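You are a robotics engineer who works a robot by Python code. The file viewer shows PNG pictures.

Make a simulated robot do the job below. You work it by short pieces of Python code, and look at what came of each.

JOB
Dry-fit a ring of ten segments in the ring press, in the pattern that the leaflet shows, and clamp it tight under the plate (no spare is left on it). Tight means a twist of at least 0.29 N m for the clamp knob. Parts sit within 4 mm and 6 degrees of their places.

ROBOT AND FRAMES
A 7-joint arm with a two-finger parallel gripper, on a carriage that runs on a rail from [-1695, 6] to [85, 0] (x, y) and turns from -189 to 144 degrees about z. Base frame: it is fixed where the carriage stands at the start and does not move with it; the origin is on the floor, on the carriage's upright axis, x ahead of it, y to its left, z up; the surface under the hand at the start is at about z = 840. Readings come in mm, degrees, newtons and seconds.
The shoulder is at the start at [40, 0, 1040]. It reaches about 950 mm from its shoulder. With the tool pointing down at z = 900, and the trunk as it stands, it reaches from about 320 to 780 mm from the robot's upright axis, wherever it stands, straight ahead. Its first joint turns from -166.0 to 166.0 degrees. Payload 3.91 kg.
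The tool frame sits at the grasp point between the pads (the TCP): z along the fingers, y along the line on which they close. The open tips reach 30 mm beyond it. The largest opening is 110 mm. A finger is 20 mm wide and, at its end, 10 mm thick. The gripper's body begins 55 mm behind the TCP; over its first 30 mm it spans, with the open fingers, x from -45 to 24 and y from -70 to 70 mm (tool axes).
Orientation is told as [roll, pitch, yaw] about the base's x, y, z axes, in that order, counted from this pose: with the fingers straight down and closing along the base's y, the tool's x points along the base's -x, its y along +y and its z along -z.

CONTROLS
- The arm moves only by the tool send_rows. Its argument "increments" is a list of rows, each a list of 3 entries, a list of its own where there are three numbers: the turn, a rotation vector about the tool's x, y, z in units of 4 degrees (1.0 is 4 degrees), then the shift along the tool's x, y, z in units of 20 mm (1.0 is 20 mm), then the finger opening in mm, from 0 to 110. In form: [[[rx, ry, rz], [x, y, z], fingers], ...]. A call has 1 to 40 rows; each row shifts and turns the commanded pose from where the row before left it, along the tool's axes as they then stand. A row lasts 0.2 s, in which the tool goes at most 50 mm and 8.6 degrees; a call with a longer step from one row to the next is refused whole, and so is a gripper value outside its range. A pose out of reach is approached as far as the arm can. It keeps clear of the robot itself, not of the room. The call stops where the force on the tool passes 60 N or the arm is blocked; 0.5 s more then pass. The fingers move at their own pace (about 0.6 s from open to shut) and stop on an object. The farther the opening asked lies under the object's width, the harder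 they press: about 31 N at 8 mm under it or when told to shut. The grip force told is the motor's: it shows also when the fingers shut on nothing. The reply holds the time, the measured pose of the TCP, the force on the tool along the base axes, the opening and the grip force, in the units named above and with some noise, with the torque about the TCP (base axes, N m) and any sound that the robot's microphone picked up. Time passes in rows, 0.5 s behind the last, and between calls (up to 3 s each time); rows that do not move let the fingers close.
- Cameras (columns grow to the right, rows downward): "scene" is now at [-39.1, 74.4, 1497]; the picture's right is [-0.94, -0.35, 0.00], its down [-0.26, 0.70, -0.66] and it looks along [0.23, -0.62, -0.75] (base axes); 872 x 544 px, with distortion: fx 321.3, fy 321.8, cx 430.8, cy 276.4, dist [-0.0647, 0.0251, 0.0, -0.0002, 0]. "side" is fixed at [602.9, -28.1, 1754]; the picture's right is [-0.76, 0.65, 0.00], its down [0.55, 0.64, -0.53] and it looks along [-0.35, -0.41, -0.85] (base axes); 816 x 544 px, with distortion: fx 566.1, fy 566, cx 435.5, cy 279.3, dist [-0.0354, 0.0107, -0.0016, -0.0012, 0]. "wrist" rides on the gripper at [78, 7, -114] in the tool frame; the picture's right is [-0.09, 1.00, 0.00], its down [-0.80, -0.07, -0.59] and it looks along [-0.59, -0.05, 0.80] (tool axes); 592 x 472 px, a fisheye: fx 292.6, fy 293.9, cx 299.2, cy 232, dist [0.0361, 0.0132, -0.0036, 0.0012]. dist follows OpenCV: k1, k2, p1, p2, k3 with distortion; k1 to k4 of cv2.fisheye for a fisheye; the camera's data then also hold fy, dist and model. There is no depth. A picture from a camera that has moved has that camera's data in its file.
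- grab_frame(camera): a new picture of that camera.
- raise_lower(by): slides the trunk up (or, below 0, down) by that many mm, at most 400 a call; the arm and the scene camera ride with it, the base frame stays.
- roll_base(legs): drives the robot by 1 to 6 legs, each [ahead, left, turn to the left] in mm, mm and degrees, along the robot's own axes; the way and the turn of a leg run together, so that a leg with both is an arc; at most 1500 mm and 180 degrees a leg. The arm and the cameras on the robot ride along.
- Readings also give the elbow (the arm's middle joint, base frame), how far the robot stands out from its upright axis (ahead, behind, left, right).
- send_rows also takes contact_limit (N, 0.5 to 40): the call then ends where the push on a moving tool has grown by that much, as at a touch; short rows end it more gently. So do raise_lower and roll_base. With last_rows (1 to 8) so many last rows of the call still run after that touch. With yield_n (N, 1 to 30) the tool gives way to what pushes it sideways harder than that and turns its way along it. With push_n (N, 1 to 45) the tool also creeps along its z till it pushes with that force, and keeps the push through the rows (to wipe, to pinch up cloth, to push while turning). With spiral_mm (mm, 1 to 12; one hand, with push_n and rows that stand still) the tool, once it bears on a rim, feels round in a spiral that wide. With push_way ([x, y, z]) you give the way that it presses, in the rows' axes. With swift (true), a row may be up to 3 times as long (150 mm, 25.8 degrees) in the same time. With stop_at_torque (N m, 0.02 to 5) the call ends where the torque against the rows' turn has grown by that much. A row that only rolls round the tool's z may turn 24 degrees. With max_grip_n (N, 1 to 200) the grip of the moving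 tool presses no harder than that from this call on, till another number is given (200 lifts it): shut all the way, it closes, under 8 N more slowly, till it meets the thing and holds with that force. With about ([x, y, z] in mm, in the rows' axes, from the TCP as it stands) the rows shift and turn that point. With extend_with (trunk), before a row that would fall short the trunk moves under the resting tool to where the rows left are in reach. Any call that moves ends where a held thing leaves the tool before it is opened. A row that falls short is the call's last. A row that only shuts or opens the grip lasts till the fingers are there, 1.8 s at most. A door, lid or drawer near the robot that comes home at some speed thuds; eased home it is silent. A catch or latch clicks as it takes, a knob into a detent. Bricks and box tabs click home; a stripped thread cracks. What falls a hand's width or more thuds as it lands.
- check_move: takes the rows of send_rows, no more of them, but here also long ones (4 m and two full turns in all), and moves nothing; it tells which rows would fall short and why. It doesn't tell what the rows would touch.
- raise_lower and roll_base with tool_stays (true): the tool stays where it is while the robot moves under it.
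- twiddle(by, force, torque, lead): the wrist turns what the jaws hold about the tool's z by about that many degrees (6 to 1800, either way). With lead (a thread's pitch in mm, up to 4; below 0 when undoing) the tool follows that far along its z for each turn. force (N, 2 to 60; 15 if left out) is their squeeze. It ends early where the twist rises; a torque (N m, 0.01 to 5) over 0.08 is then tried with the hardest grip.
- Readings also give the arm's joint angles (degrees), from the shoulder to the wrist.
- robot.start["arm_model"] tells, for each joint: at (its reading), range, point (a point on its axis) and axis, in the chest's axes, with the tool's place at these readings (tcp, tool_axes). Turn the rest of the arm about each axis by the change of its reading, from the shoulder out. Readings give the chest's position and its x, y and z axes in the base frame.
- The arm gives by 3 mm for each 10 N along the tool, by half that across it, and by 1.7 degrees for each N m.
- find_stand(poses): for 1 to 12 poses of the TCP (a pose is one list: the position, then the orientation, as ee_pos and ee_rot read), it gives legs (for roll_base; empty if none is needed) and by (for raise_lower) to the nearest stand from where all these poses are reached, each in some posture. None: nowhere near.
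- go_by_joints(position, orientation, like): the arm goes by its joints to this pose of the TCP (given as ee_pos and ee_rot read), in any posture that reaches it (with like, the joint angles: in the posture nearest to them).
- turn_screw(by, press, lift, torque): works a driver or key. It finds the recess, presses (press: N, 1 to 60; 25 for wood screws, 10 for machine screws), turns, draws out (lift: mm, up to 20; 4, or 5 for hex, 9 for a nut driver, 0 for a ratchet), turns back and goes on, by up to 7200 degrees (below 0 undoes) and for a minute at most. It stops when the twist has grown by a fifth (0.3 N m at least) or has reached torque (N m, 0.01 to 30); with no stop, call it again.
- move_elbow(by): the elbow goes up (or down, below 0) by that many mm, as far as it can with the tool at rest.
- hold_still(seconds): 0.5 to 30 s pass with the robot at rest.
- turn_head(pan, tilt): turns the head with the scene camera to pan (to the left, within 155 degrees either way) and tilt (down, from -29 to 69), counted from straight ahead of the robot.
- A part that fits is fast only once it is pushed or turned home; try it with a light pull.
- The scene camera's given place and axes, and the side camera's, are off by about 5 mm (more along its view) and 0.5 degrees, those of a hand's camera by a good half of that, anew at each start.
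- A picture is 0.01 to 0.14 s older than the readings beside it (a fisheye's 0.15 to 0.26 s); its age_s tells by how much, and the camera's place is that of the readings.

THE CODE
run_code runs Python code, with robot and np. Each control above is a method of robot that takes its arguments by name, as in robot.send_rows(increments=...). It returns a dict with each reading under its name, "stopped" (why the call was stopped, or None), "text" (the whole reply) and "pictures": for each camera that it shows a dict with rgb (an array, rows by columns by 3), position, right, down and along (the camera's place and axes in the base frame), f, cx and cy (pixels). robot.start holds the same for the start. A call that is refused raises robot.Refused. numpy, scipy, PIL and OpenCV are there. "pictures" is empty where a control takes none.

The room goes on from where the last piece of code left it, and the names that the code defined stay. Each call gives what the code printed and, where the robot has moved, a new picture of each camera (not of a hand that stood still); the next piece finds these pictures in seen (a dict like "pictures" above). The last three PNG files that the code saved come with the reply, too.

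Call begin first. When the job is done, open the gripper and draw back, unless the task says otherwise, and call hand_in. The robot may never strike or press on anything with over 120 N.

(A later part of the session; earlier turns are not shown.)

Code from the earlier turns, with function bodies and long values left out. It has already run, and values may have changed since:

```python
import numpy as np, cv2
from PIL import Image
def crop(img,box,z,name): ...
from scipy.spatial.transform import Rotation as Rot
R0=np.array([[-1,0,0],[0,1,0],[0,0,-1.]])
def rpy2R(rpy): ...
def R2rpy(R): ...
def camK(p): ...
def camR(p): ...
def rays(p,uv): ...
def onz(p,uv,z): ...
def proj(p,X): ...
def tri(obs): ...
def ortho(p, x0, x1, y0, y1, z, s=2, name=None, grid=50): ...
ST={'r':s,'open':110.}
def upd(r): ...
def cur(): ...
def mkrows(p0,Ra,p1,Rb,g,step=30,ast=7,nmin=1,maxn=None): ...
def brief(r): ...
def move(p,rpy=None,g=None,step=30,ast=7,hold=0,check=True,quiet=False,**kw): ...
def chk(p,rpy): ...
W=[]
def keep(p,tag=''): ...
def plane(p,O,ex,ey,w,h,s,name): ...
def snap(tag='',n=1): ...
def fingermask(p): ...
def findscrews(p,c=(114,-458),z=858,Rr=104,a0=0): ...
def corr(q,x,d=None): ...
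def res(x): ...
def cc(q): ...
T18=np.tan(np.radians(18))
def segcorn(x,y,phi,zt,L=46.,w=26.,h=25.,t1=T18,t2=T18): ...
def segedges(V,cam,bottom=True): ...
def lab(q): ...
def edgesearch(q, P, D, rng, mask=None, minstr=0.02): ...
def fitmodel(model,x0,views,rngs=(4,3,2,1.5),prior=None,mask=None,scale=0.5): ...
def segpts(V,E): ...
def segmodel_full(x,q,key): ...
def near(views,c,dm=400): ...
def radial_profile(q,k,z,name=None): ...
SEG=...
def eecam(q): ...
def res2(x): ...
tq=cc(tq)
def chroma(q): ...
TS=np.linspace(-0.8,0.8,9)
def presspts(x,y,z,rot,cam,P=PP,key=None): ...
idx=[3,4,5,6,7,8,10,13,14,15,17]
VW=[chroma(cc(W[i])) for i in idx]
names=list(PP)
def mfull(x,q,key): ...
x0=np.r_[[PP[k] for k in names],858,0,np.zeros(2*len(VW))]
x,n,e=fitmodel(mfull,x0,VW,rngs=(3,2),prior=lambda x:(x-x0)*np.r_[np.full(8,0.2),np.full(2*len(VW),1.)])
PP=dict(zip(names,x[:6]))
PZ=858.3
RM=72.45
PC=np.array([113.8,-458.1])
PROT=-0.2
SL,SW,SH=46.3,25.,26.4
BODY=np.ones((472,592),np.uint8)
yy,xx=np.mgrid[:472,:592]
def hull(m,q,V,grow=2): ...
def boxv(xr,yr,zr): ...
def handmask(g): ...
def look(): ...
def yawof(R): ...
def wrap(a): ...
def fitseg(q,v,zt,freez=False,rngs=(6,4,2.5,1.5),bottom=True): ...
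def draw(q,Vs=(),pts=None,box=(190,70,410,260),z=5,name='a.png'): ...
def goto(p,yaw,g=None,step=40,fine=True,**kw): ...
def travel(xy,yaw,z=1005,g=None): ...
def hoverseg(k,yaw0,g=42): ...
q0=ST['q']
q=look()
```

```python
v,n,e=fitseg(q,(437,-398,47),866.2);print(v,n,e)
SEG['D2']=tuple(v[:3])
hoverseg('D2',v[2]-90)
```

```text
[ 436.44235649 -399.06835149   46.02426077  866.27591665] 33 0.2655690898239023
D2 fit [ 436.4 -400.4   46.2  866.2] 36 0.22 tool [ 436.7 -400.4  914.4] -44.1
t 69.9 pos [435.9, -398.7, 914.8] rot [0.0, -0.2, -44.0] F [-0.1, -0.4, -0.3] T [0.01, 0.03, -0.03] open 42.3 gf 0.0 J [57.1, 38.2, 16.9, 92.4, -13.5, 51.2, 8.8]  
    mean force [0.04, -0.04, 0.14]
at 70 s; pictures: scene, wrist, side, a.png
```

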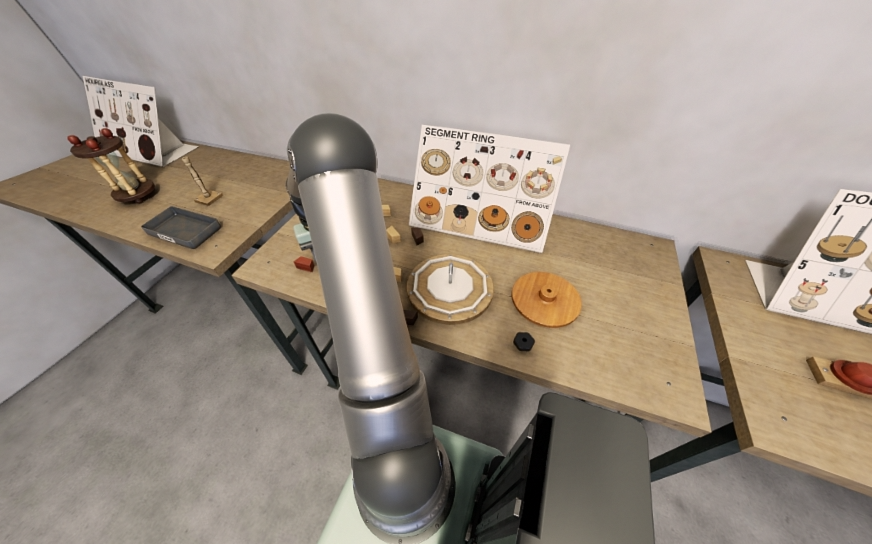

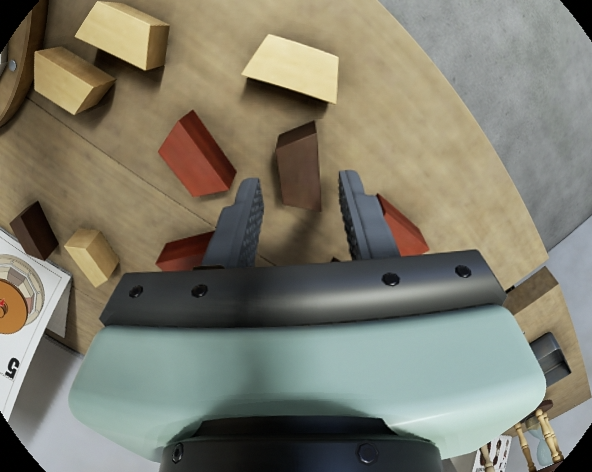

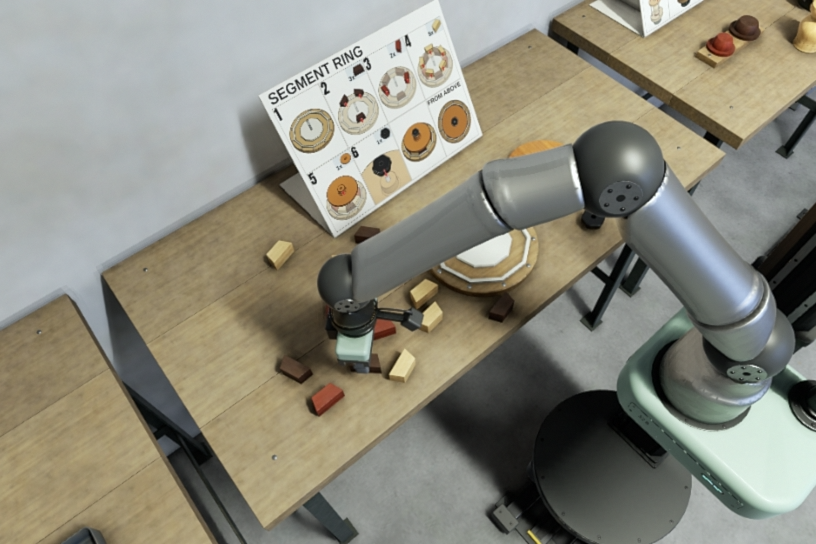

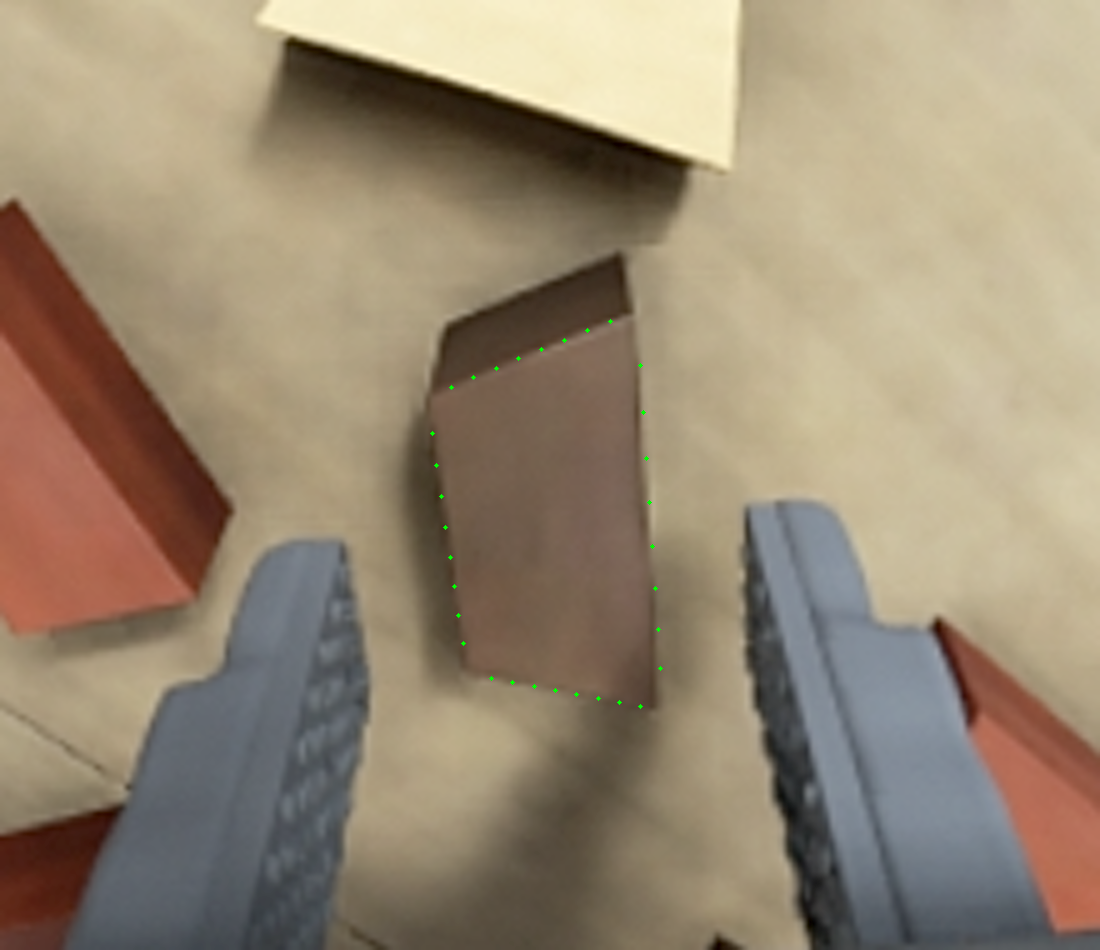

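```python
def rel(d,dyaw=0,g=None,step=30,hold=0,**kw):
    t,R=cur();g=ST['open'] if g is None else g
    Rb=Rot.from_euler('z',dyaw,degrees=True).as_matrix()@R
    ST['yaw']+=dyaw
    return move(t+np.array(d,float),Rb,g=g,step=step,hold=hold,quiet=True,**kw)
def setgrip(g,n=3,**kw):
    ST['open']=g
    return upd(robot.send_rows(increments=[[[0,0,0],[0,0,0],float(g)]]*n,**kw))
def inhand(q,sg,x0=None):
    # fit in a frame that rides with the tool (tool at origin, yaw 0)
    o=dict(q);o['position']=R0@tq['position'];o['right'],o['down'],o['along']=(R0@camR(tq)).T
    m=BODY.copy();g=ST['r']['opening']
    for s_ in(1,-1):
        hull(m,tq,boxv((-11,11),(s_*g/2,s_*(g/2+11)),(0,30.5)),1);hull(m,tq,boxv((-12,12),(s_*g/2,s_*(g/2+17)),(-55,8)),1)
    o['mask']=m
    def md(x,q,key):
        V=segcorn(x[0],x[1],x[2],x[3],SL,SW2,SH)
        if key is None: key=[(i,(i+1)%4) for i in range(4)]+([(5,6)] if sg>0 else [(7,4)])
        return (*segpts(V,key),key)
    if x0 is None: x0=np.array([0,0,90*sg,ST['ztop']])
    v,n,e=fitmodel(md,x0,[o],rngs=(4,3,2,1.5),prior=lambda x:(x-x0)*[.01,.5,.3,1])
    return v,n,e,o
SW2=24.6
def pick(sg):
    v=ST['v'];q=ST['q']
    dy=wrap(v[2]-90*sg-yawof(q['cR']));d=v[:2]-q['cp'][:2]
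    assert abs(dy)<10 and np.linalg.norm(d)<8
    t,R=cur();ST['yaw']+=dy
    r=move([t[0]+d[0],t[1]+d[1],900],[0,0,ST['yaw']],quiet=True)
    r=move([t[0]+d[0],t[1]+d[1],882],[0,0,ST['yaw']],step=5,contact_limit=5,quiet=True)
    if r['stopped']: raise RuntimeError('touch')
    q=look();v,n,e=fitseg(q,v[:3],866.2,rngs=(4,2.5,1.5));d=v[:2]-q['cp'][:2];print('low',np.round(v,1),n,round(e,2),np.round(d,1),np.round(q['cp'],1))
    assert n>20 and np.linalg.norm(d)<4
    if np.linalg.norm(d)>1: rel([*d,0])
    r=setgrip(0,6,max_grip_n=25);brief(r)
    q=look();ST['ztop']=866.3-q['cp'][2];ST['zpick']=cur()[0][2]
    assert 20<r['opening']<28
    rel([0,0,8],step=4);r=rel([0,0,50]);q=look();brief(ST['r'])
    v,n,e,o=inhand(q,sg);print('in hand',np.round(v,2),n,round(e,2),'ztop',round(ST['ztop'],1));ST['h']=v;ST['sg']=sg
    return draw(o,[segcorn(*v,SL,SW2,SH)],box=(240,130,360,260),z=6)
pick(1);
```

```text
low [ 435.4 -399.6   46.4  866.1] 42 0.15 [1.1 0.1] [ 434.3 -399.7  882.2]
t 74.7 pos [435.1, -399.1, 882.8] rot [-0.1, 0.0, -44.0] F [-0.4, -0.2, 0.2] T [0.03, 0.0, 0.0] open 23.8 gf 24.2 J [56.4, 40.9, 15.8, 93.3, -14.1, 47.8, 9.2]  
    mean force [0.31, -0.25, 0.3]
    joints allow a turn about the tool's z of [210.0, -210.0]
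t 77.4 pos [436.2, -399.3, 940.5] rot [-0.1, -0.1, -44.0] F [0.6, 0.3, -0.4] T [0.0, 0.03, -0.01] open 23.8 gf 24.3 J [56.8, 36.1, 16.6, 91.2, -12.0, 54.5, 7.7]  
    mean force [0.06, -0.45, -0.28]
in hand [  0.15   0.16  89.87 -17.07] 28 0.12 ztop -16.3
at 77 s; pictures: scene, wrist, side, a.png
```

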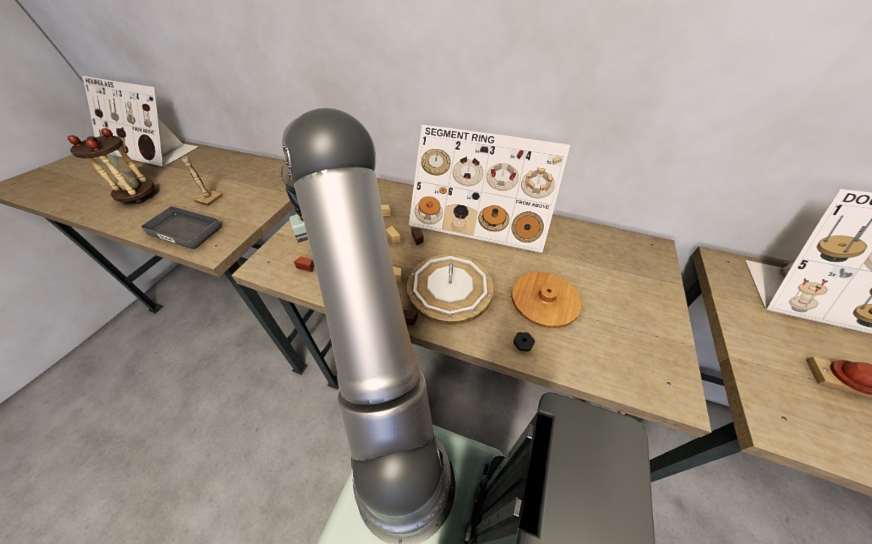

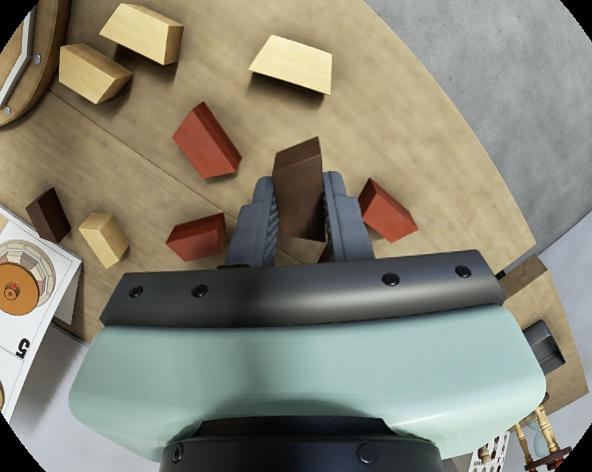

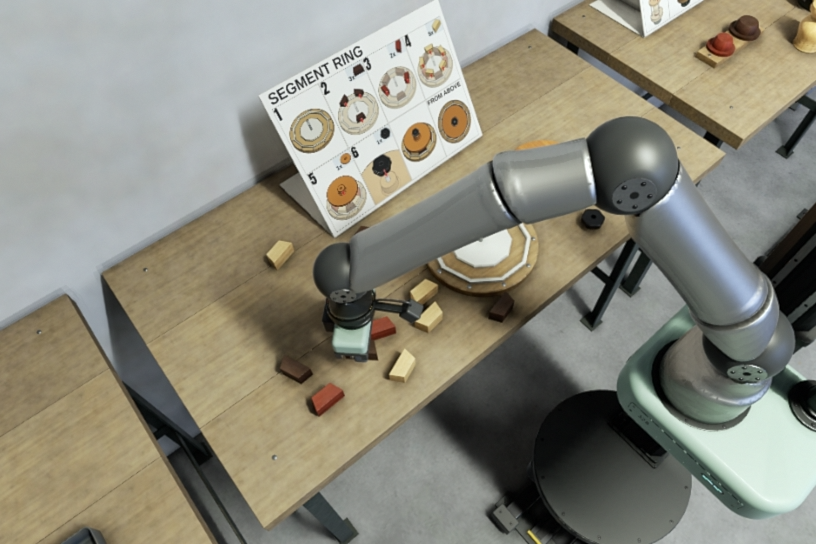

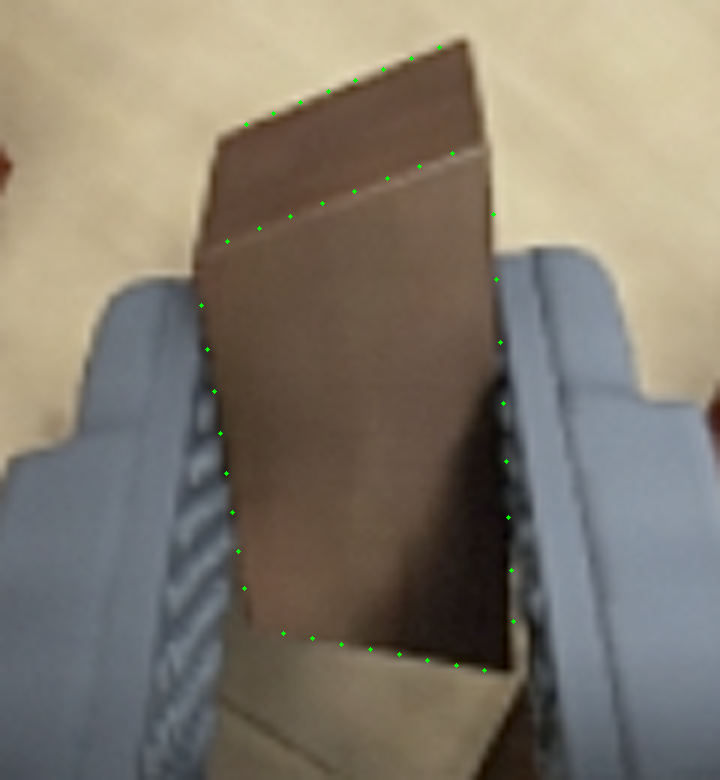

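```python
SW2=SW=24.2
PLACED={}
def slotpose(ang,c=None,rot=None,r=None):
    c=PC if c is None else c;rot=PROT if rot is None else rot;r=RM if r is None else r
    a=np.radians(ang+rot);return np.array([c[0]+r*np.cos(a),c[1]+r*np.sin(a),ang+rot])
def heldV(q,h=None):
    h=ST['h'] if h is None else h
    return segcorn(*h,SL,SW2,SH)@(q['cR']@R0.T).T+q['cp']
def fitpress(q,held=True,rngs=(5,3,2),x0=None):
    o=chroma(q);m=q['mask'].copy()
    if held: hull(m,q,heldV(q),3)
    for ang in PLACED: hull(m,q,segcorn(*slotpose(ang),PZ+SH,SL,SW,SH),3)
    hull(m,q,boxv((PC[0]-5,PC[0]+5),(PC[1]-5,PC[1]+5),(864,934)),2)
    o['mask']=m
    if x0 is None: x0=np.r_[PC,PZ+0.4,PROT]
    md=lambda x,q,key:presspts(*x,np.array(q['position']),PP,key)
    x,n,e=fitmodel(md,x0,[o],rngs=rngs,prior=lambda x:(x-x0)*[.01,.01,.5,.1])
    P=presspts(*x,np.array(q['position']),PP)[0];u=proj(q,P).round().astype(int)
    ok=(u[:,0]>=0)&(u[:,0]<592)&(u[:,1]>=0)&(u[:,1]<472);ok[ok]=m[u[ok,1],u[ok,0]]>0
    return x,n,e,P[ok]
def measure(ang,dr=0,verbose=True):
    q=look();x,n,e,P=fitpress(q)
    V=heldV(q);c=V[4:].mean(0);nn=(V[0]+V[1]-V[2]-V[3]);phi=np.degrees(np.arctan2(nn[1],nn[0]))
    tg=slotpose(ang,x[:2],x[3],RM+dr);d=tg[:2]-c[:2];da=wrap(tg[2]-phi);a=np.radians(ang)
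    gap=c[2]-(x[2]-0.4)
    if verbose: print('press',np.round(x,2),n,round(e,2),'| err rad %.2f tan %.2f ang %.2f gap %.1f'%(d@[np.cos(a),np.sin(a)],d@[-np.sin(a),np.cos(a)],da,gap),'ee',ST['r']['ee_pos'],ST['r']['ee_rot'][:2],'F',ST['r'].get('mean force'))
    ST['m']=(q,x,P,V);assert n>50 and e<0.6
    return d,da,gap
def showm(name='a.png'):
    q,x,P,V=ST['m'];return draw(q,[V],P,box=(90,30,510,280),z=3,name=name)
def align(ang,dr=0,gap=None,tol=0.35,it=4):
    for i in range(it):
        d,da,g=measure(ang,dr)
        dz=0 if gap is None else gap-g
        if np.linalg.norm(d)<tol and abs(da)<0.35 and abs(dz)<1.2: break
        assert np.linalg.norm(d)<8
        t,R=cur();ST['yaw']+=da
        if i<it-1: move(t+[*d,dz],[0,0,yawof(R)+da],step=10,quiet=True)
    return d,da,g
def toslot(ang,yaw,dr=0):
    p=slotpose(ang,r=RM+dr);travel(p[:2],yaw);goto([p[0],p[1],ST['zpick']+18+36],yaw)
    d,da,g=measure(ang,dr)
    assert np.linalg.norm(d)<4
    return d,da,g
toslot(90,0)
align(90,gap=10)
showm();
```

```text
press [ 1.1334e+02 -4.5855e+02  8.5812e+02 -2.2000e-01] 191 0.26 | err rad 0.09 tan 0.50 ang -0.31 gap 36.7 ee [113.8, -386.0, 937.9] [0.2, -0.4] F [0.13, -0.64, 0.0]
press [ 1.1337e+02 -4.5852e+02  8.5814e+02 -1.5000e-01] 191 0.25 | err rad 0.13 tan 0.67 ang -0.24 gap 36.6 ee [113.9, -386.0, 937.8] [0.2, -0.4] F [-0.26, 0.0, -0.07]
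press [ 1.1317e+02 -4.5950e+02  8.5768e+02 -2.3000e-01] 169 0.31 | err rad -0.12 tan -0.49 ang 0.23 gap 9.4 ee [112.5, -385.3, 911.8] [-0.1, 0.0] F [-0.08, 0.21, 0.03]
press [ 1.1317e+02 -4.5908e+02  8.5836e+02 -2.4000e-01] 171 0.3 | err rad -0.42 tan 0.49 ang 0.22 gap 10.4 ee [112.6, -385.5, 911.0] [-0.1, 0.0] F [-0.04, 0.24, -0.14]
press [ 1.1488e+02 -4.5811e+02  8.5839e+02 -9.0000e-02] 170 0.33 | err rad -0.17 tan 0.08 ang -0.23 gap 9.3 ee [113.1, -386.3, 911.7] [0.3, 0.2] F [0.05, -0.03, -0.08]
at 87 s; pictures: scene, wrist, side, a.png
```

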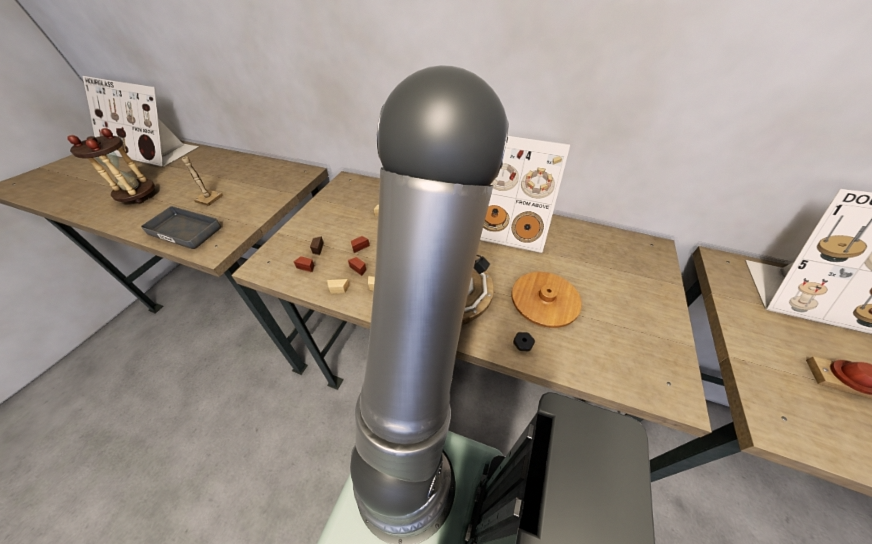

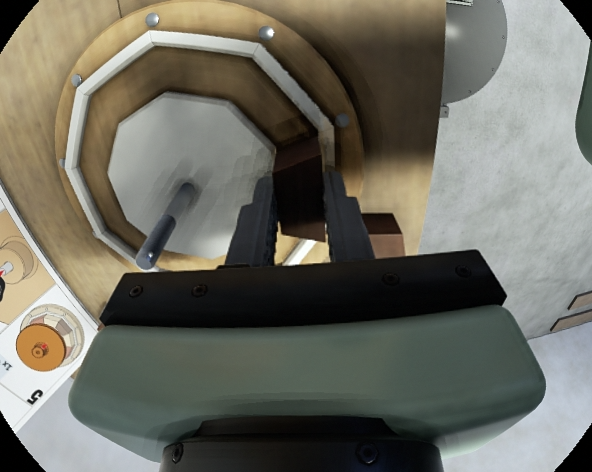

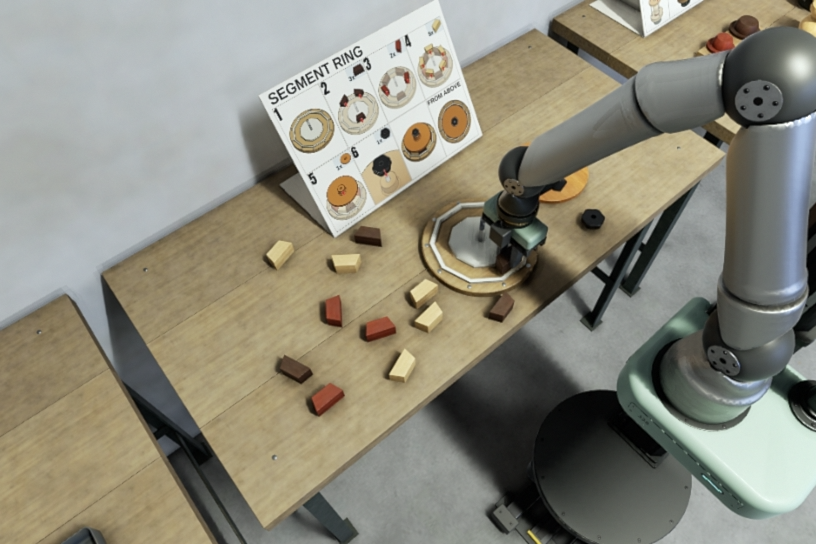

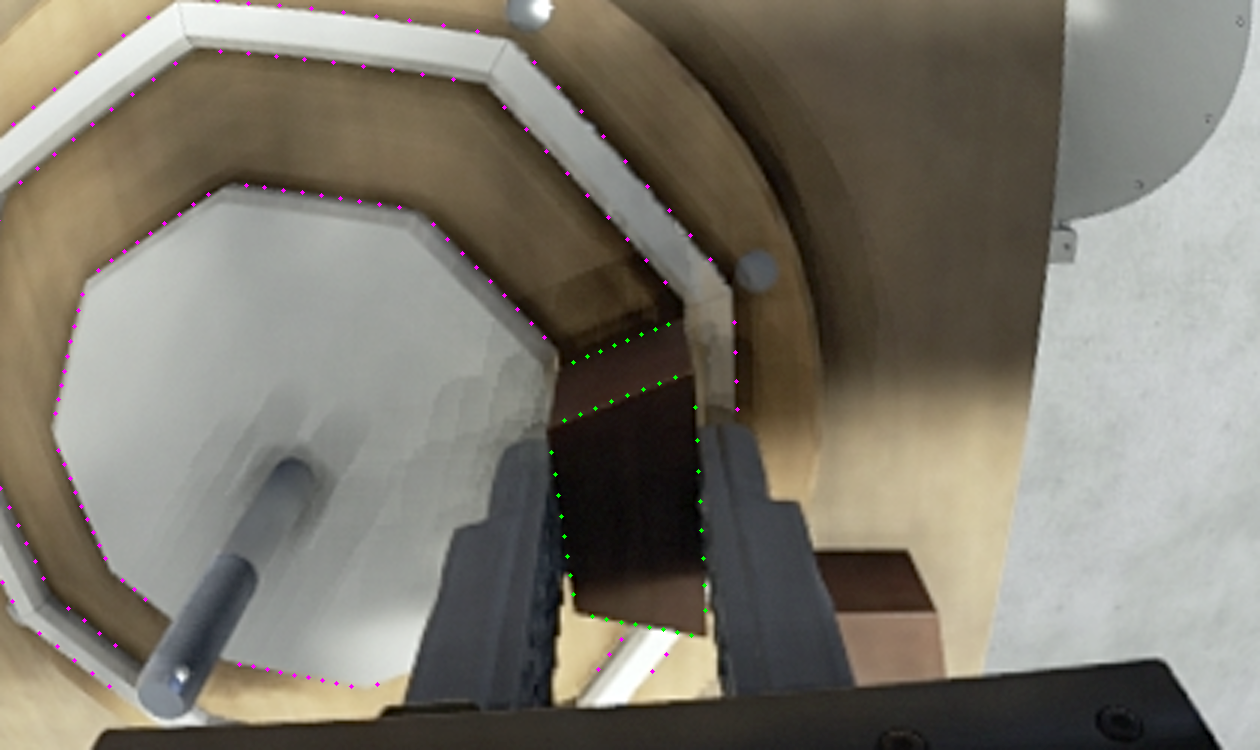

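```python
def lower(ang,gap):
    r=rel([0,0,-(gap+2.5)],step=1.5,contact_limit=4);brief(r)
    return measure(ang)
lower(90,9.3);showm();
```

```text
t 89.3 pos [113.0, -385.8, 901.7] rot [0.3, 0.2, 0.3] F [-0.7, 0.0, 0.5] T [0.01, -0.03, 0.0] open 23.8 gf 24.6 J [93.7, 20.2, 16.4, 126.7, -10.2, 34.6, -70.1] STOP stopped in row 8: the force on the tool changed by as much as was asked; the commanded pose now lies on the row's line, as far along as the tool got
    joints allow a turn about the tool's z of [310.0, -140.0]
    stopped in row 8 the force on the tool changed by as much as was asked; the commanded pose now lies on the row's line, as far along as the tool got
t 89.3 pos [113.0, -385.8, 901.7] rot [0.3, 0.2, 0.3] F [-0.7, 0.0, 0.5] T [0.01, -0.03, 0.0] open 23.8 gf 24.6 J [93.7, 20.2, 16.4, 126.7, -10.2, 34.6, -70.1] STOP stopped in row 8: the force on the tool changed by as much as was asked; the commanded pose now lies on the row's line, as far along as the tool got
    joints allow a turn about the tool's z of [310.0, -140.0]
    stopped in row 8 the force on the tool changed by as much as was asked; the commanded pose now lies on the row's line, as far along as the tool got
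press [ 1.1323e+02 -4.5858e+02  8.5846e+02 -1.5000e-01] 159 0.35 | err rad -0.28 tan -0.06 ang -0.34 gap -0.2 ee [113.0, -385.9, 901.7] [0.3, 0.2] F [-0.06, 0.14, 0.68]
at 90 s; pictures: scene, wrist, side, a.png
```

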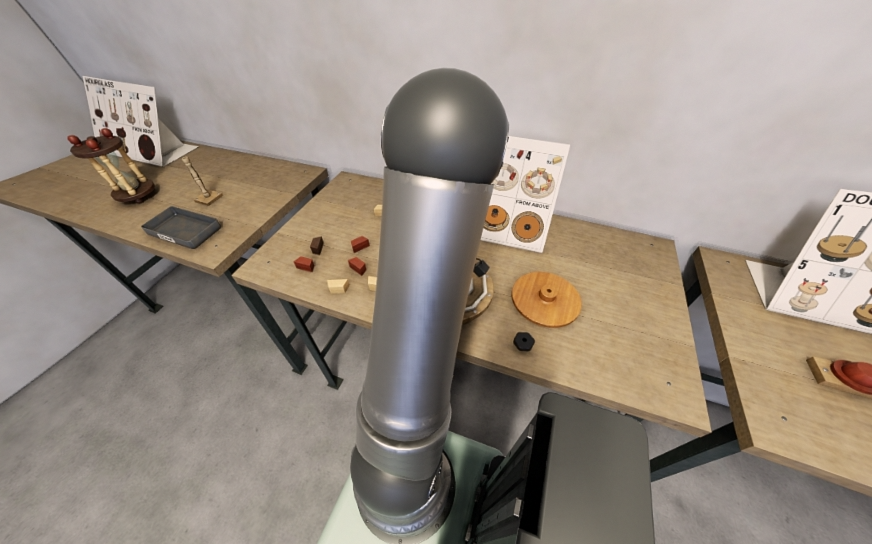

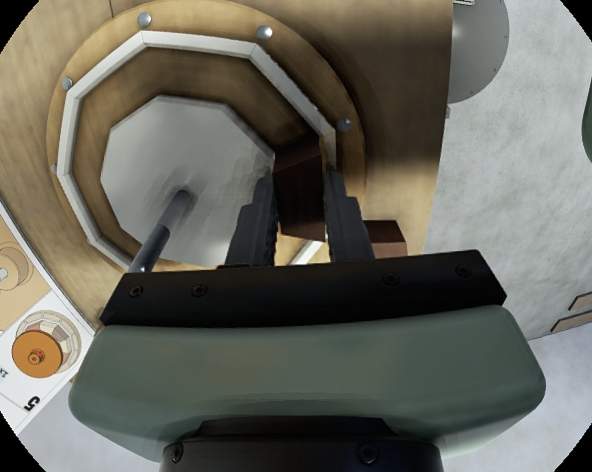

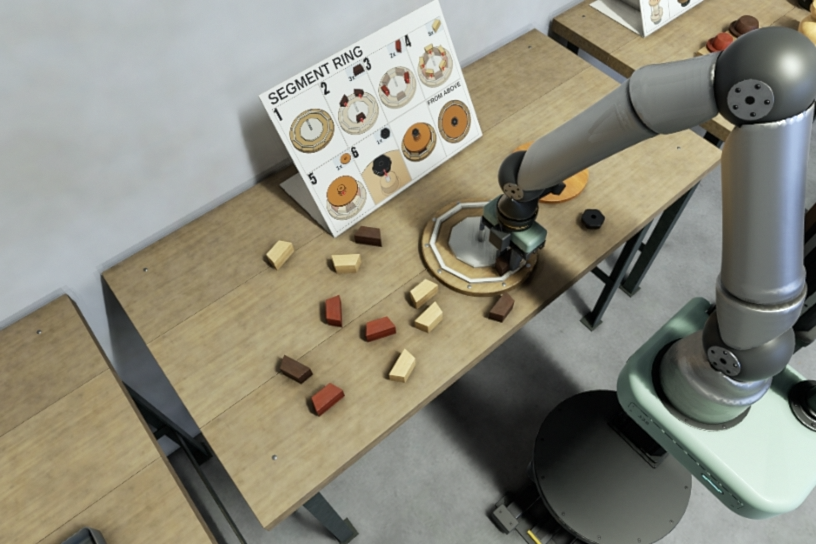

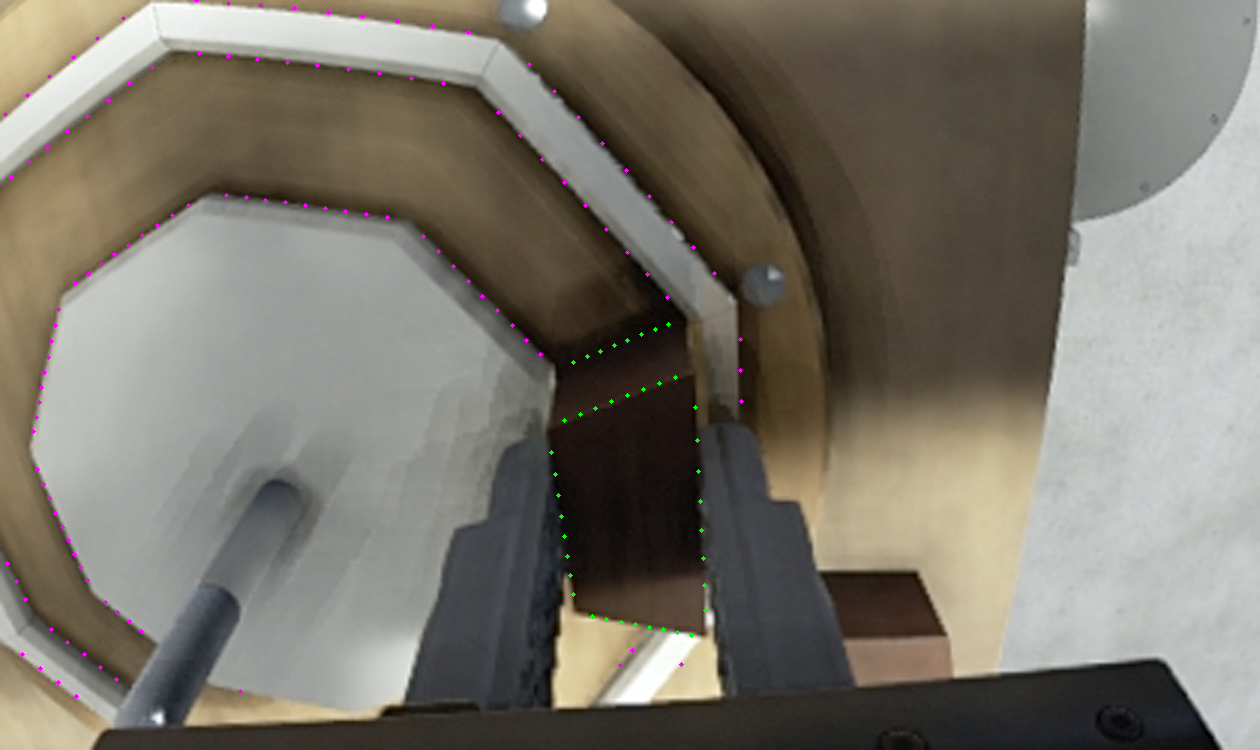

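```python
def release(ang,k):
    setgrip(38,4);rel([0,0,6],step=3);rel([0,0,30]);PLACED[ang]=k
    q=look();x,n,e,P=fitpress(q,held=False)
    v,n2,e2=fitseg(q,slotpose(ang,x[:2],x[3]),x[2]-0.4+SH,rngs=(3,2,1.5))
    d=v[:2]-slotpose(ang,x[:2],x[3])[:2];a=np.radians(ang)
    print('placed',k,'rad %.2f tan %.2f ang %.2f'%(d@[np.cos(a),np.sin(a)],d@[-np.sin(a),np.cos(a)],wrap(v[2]-ang-x[3])),n2,round(e2,2),np.round(x,1))
    draw(q,[segcorn(*v,SL,SW,SH)],P,box=(90,10,510,270),z=3,name='b.png')
release(90,'D2')
hoverseg('D1',-166.8)
```

```text
placed D2 rad 0.33 tan -0.32 ang 0.35 35 0.33 [ 1.135e+02 -4.572e+02  8.584e+02 -2.000e-01]
D1 fit [ 183.6 -325.1  -75.9  866.2] 34 0.11 tool [ 183.6 -323.6  914.7] -166.9
t 100.4 pos [182.0, -323.9, 915.2] rot [-0.1, 0.1, -166.9] F [0.4, -0.2, -0.2] T [-0.01, 0.03, 0.0] open 42.5 gf 0.0 J [76.9, 13.6, 11.5, 133.4, -4.6, 33.5, 105.0]  
    mean force [0.12, -0.22, 0.0]
at 100 s; pictures: scene, wrist, side, b.png, a.png
```

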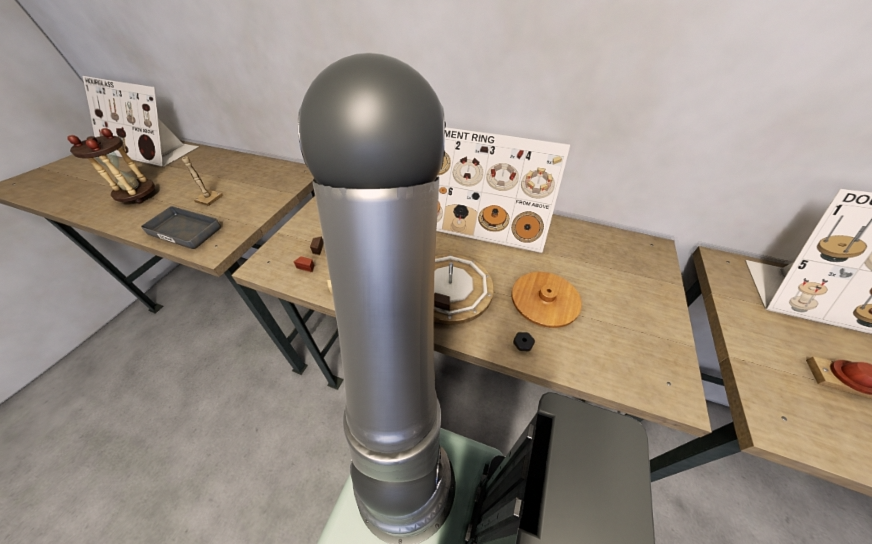

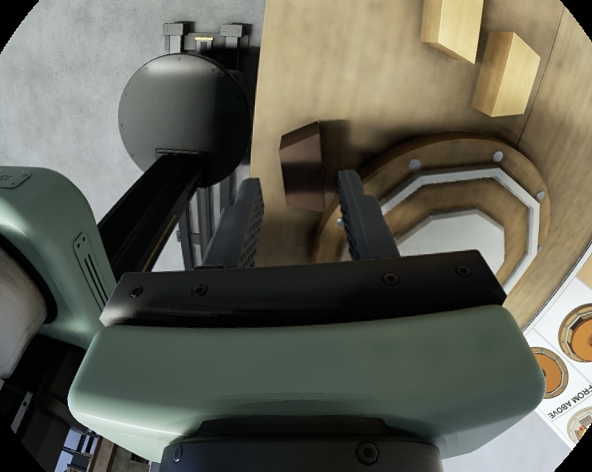

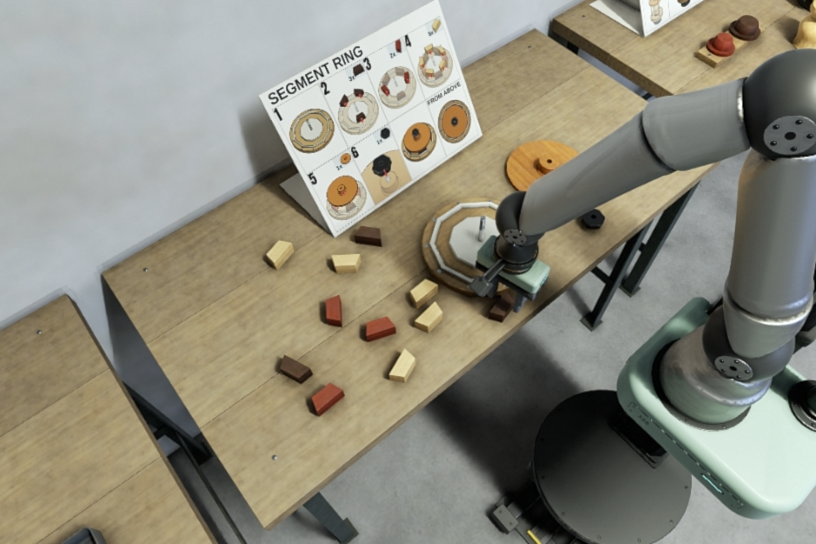

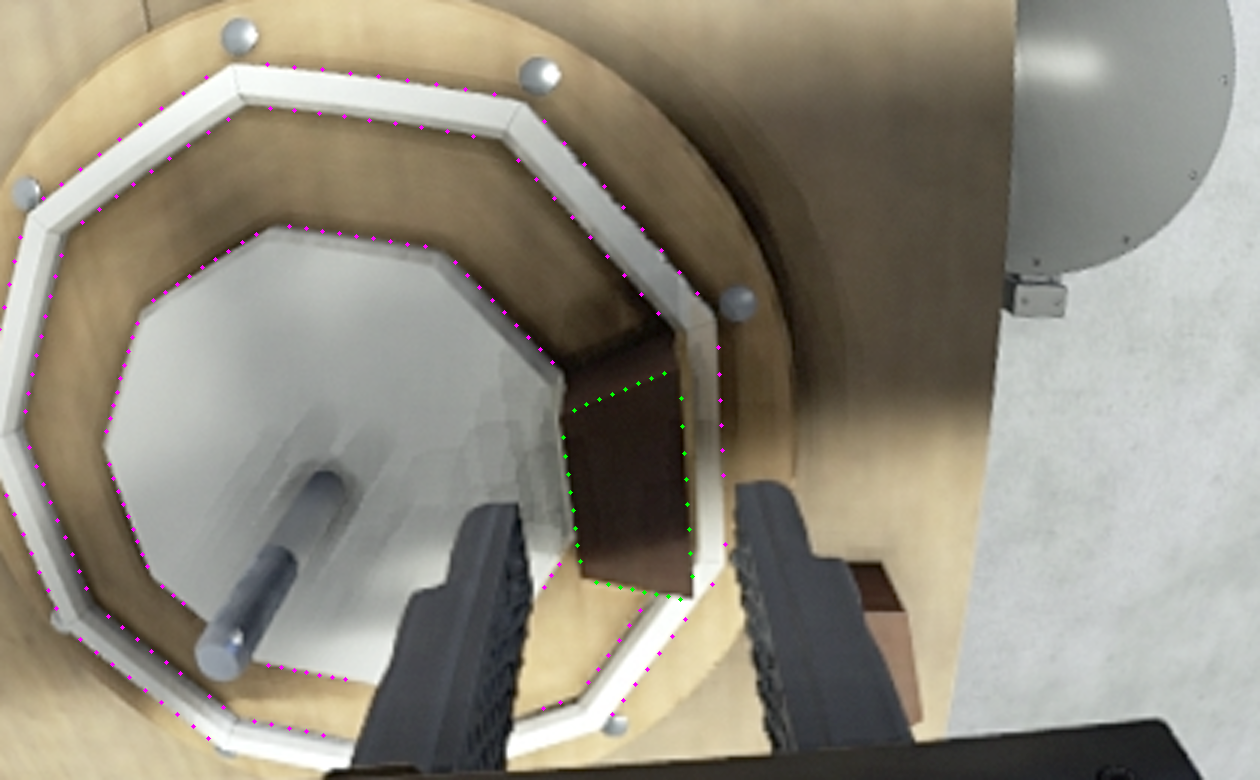

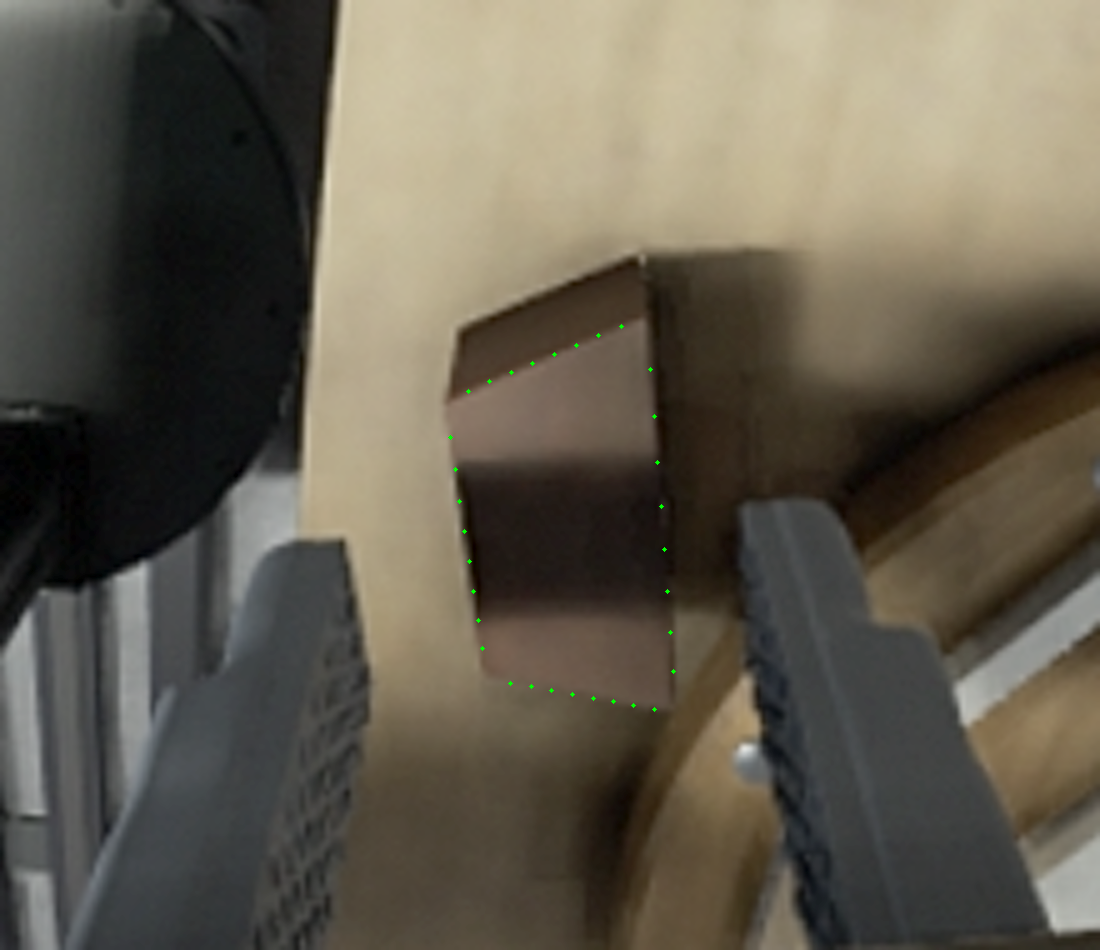

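```python
def place(ang,yaw,k):
    toslot(ang,yaw)
    d,da,g=align(ang,gap=10,tol=0.45)
    d,da,g=lower(ang,g)
    showm('c.png')
    assert abs(g)<1.3 and ST['r']['ee_pos'][2]<ST['zpick']+20.7,'not seated'
    release(ang,k)
pick(1)
place(-54,-144,'D1')
hoverseg('D3',-68.8)
```

```text
low [ 182.7 -324.1  -76.1  866.3] 43 0.18 [1.2 1.4] [ 181.5 -325.4  880.4]
t 105.1 pos [184.0, -324.2, 881.0] rot [0.3, 0.2, -165.6] F [-0.7, 0.1, -0.2] T [-0.01, 0.01, -0.03] open 23.9 gf 24.7 J [75.2, 18.5, 9.8, 134.3, -6.7, 27.2, 105.7]  
    mean force [0.14, 0.08, 0.12]
    joints allow a turn about the tool's z of [130.0, -340.0]
t 107.8 pos [184.0, -325.8, 938.4] rot [0.2, 0.1, -165.6] F [-0.1, -0.6, 0.1] T [0.01, 0.02, -0.02] open 23.9 gf 24.6 J [76.0, 10.5, 10.6, 132.1, -3.0, 37.2, 102.4]  
    mean force [0.17, 0.2, 0.15]
in hand [ 7.000e-02  5.800e-01  9.091e+01 -1.430e+01] 29 0.08 ztop -14.3
press [ 1.1510e+02 -4.5807e+02  8.5868e+02 -1.8000e-01] 157 0.39 | err rad -0.21 tan 0.83 ang -1.17 gap 36.8 ee [157.2, -517.1, 934.9] [0.1, -0.3] F [0.36, -0.34, -0.03]
press [ 1.1509e+02 -4.5809e+02  8.5871e+02 -1.8000e-01] 160 0.39 | err rad -0.19 tan 0.80 ang -1.17 gap 36.7 ee [157.2, -517.1, 934.8] [0.1, -0.3] F [0.15, -0.07, 0.05]
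press [ 1.1419e+02 -4.5730e+02  8.5819e+02 -3.7000e-01] 134 0.41 | err rad 0.18 tan -0.67 ang 0.02 gap 9.9 ee [156.1, -514.9, 908.2] [0.3, 0.0] F [0.41, 0.45, 0.24]
press [ 1.1477e+02 -4.5769e+02  8.5827e+02 -2.9000e-01] 135 0.41 | err rad 0.12 tan -0.45 ang 0.16 gap 10.1 ee [156.1, -516.2, 908.9] [-0.3, 0.1] F [-0.4, 0.1, -0.19]
press [ 1.1403e+02 -4.5892e+02  8.5709e+02 -3.8000e-01] 136 0.34 | err rad -0.54 tan 0.59 ang -0.00 gap 11.0 ee [155.8, -518.1, 910.7] [-0.3, 0.2] F [-0.16, -0.06, -0.07]
t 119.1 pos [156.1, -517.0, 898.6] rot [-0.3, 0.2, -145.4] F [0.8, 1.1, 0.5] T [-0.05, -0.01, -0.03] open 23.9 gf 24.7 J [85.0, 35.3, 10.2, 99.7, -8.1, 46.0, 74.2] STOP stopped in row 10: the force on the tool changed by as much as was asked; the commanded pose now lies on the row's line, as far along as the tool got
    joints allow a turn about the tool's z of [150.0, -290.0]
    stopped in row 10 the force on the tool changed by as much as was asked; the commanded pose now lies on the row's line, as far along as the tool got
t 119.1 pos [156.1, -517.0, 898.6] rot [-0.3, 0.2, -145.4] F [0.8, 1.1, 0.5] T [-0.05, -0.01, -0.03] open 23.9 gf 24.7 J [85.0, 35.3, 10.2, 99.7, -8.1, 46.0, 74.2] STOP stopped in row 10: the force on the tool changed by as much as was asked; the commanded pose now lies on the row's line, as far along as the tool got
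    joints allow a turn about the tool's z of [150.0, -290.0]
    stopped in row 10 the force on the tool changed by as much as was asked; the commanded pose now lies on the row's line, as far along as the tool got
press [ 1.1334e+02 -4.5802e+02  8.5784e+02 -3.2000e-01] 123 0.43 | err rad -0.16 tan 0.59 ang 0.13 gap 0.0 ee [156.1, -517.0, 898.6] [-0.3, 0.2] F [-0.11, -0.11, 0.72]
placed D1 rad 0.10 tan -0.36 ang -1.36 32 0.21 [ 1.145e+02 -4.586e+02  8.583e+02 -3.000e-01]
D3 fit [ 536.  -468.  -158.1  867. ] 41 0.14 tool [ 536.6 -469.7  915. ] -69.2
t 128.2 pos [537.6, -468.8, 915.2] rot [0.4, -0.1, -69.1] F [0.0, -0.4, 0.0] T [-0.01, -0.02, -0.02] open 41.9 gf 0.1 J [55.3, 58.3, 26.3, 56.5, -23.5, 69.5, 37.0]  
    mean force [-0.14, 0.09, 0.04]
at 128 s; pictures: scene, wrist, side, c.png, b.png, a.png
```

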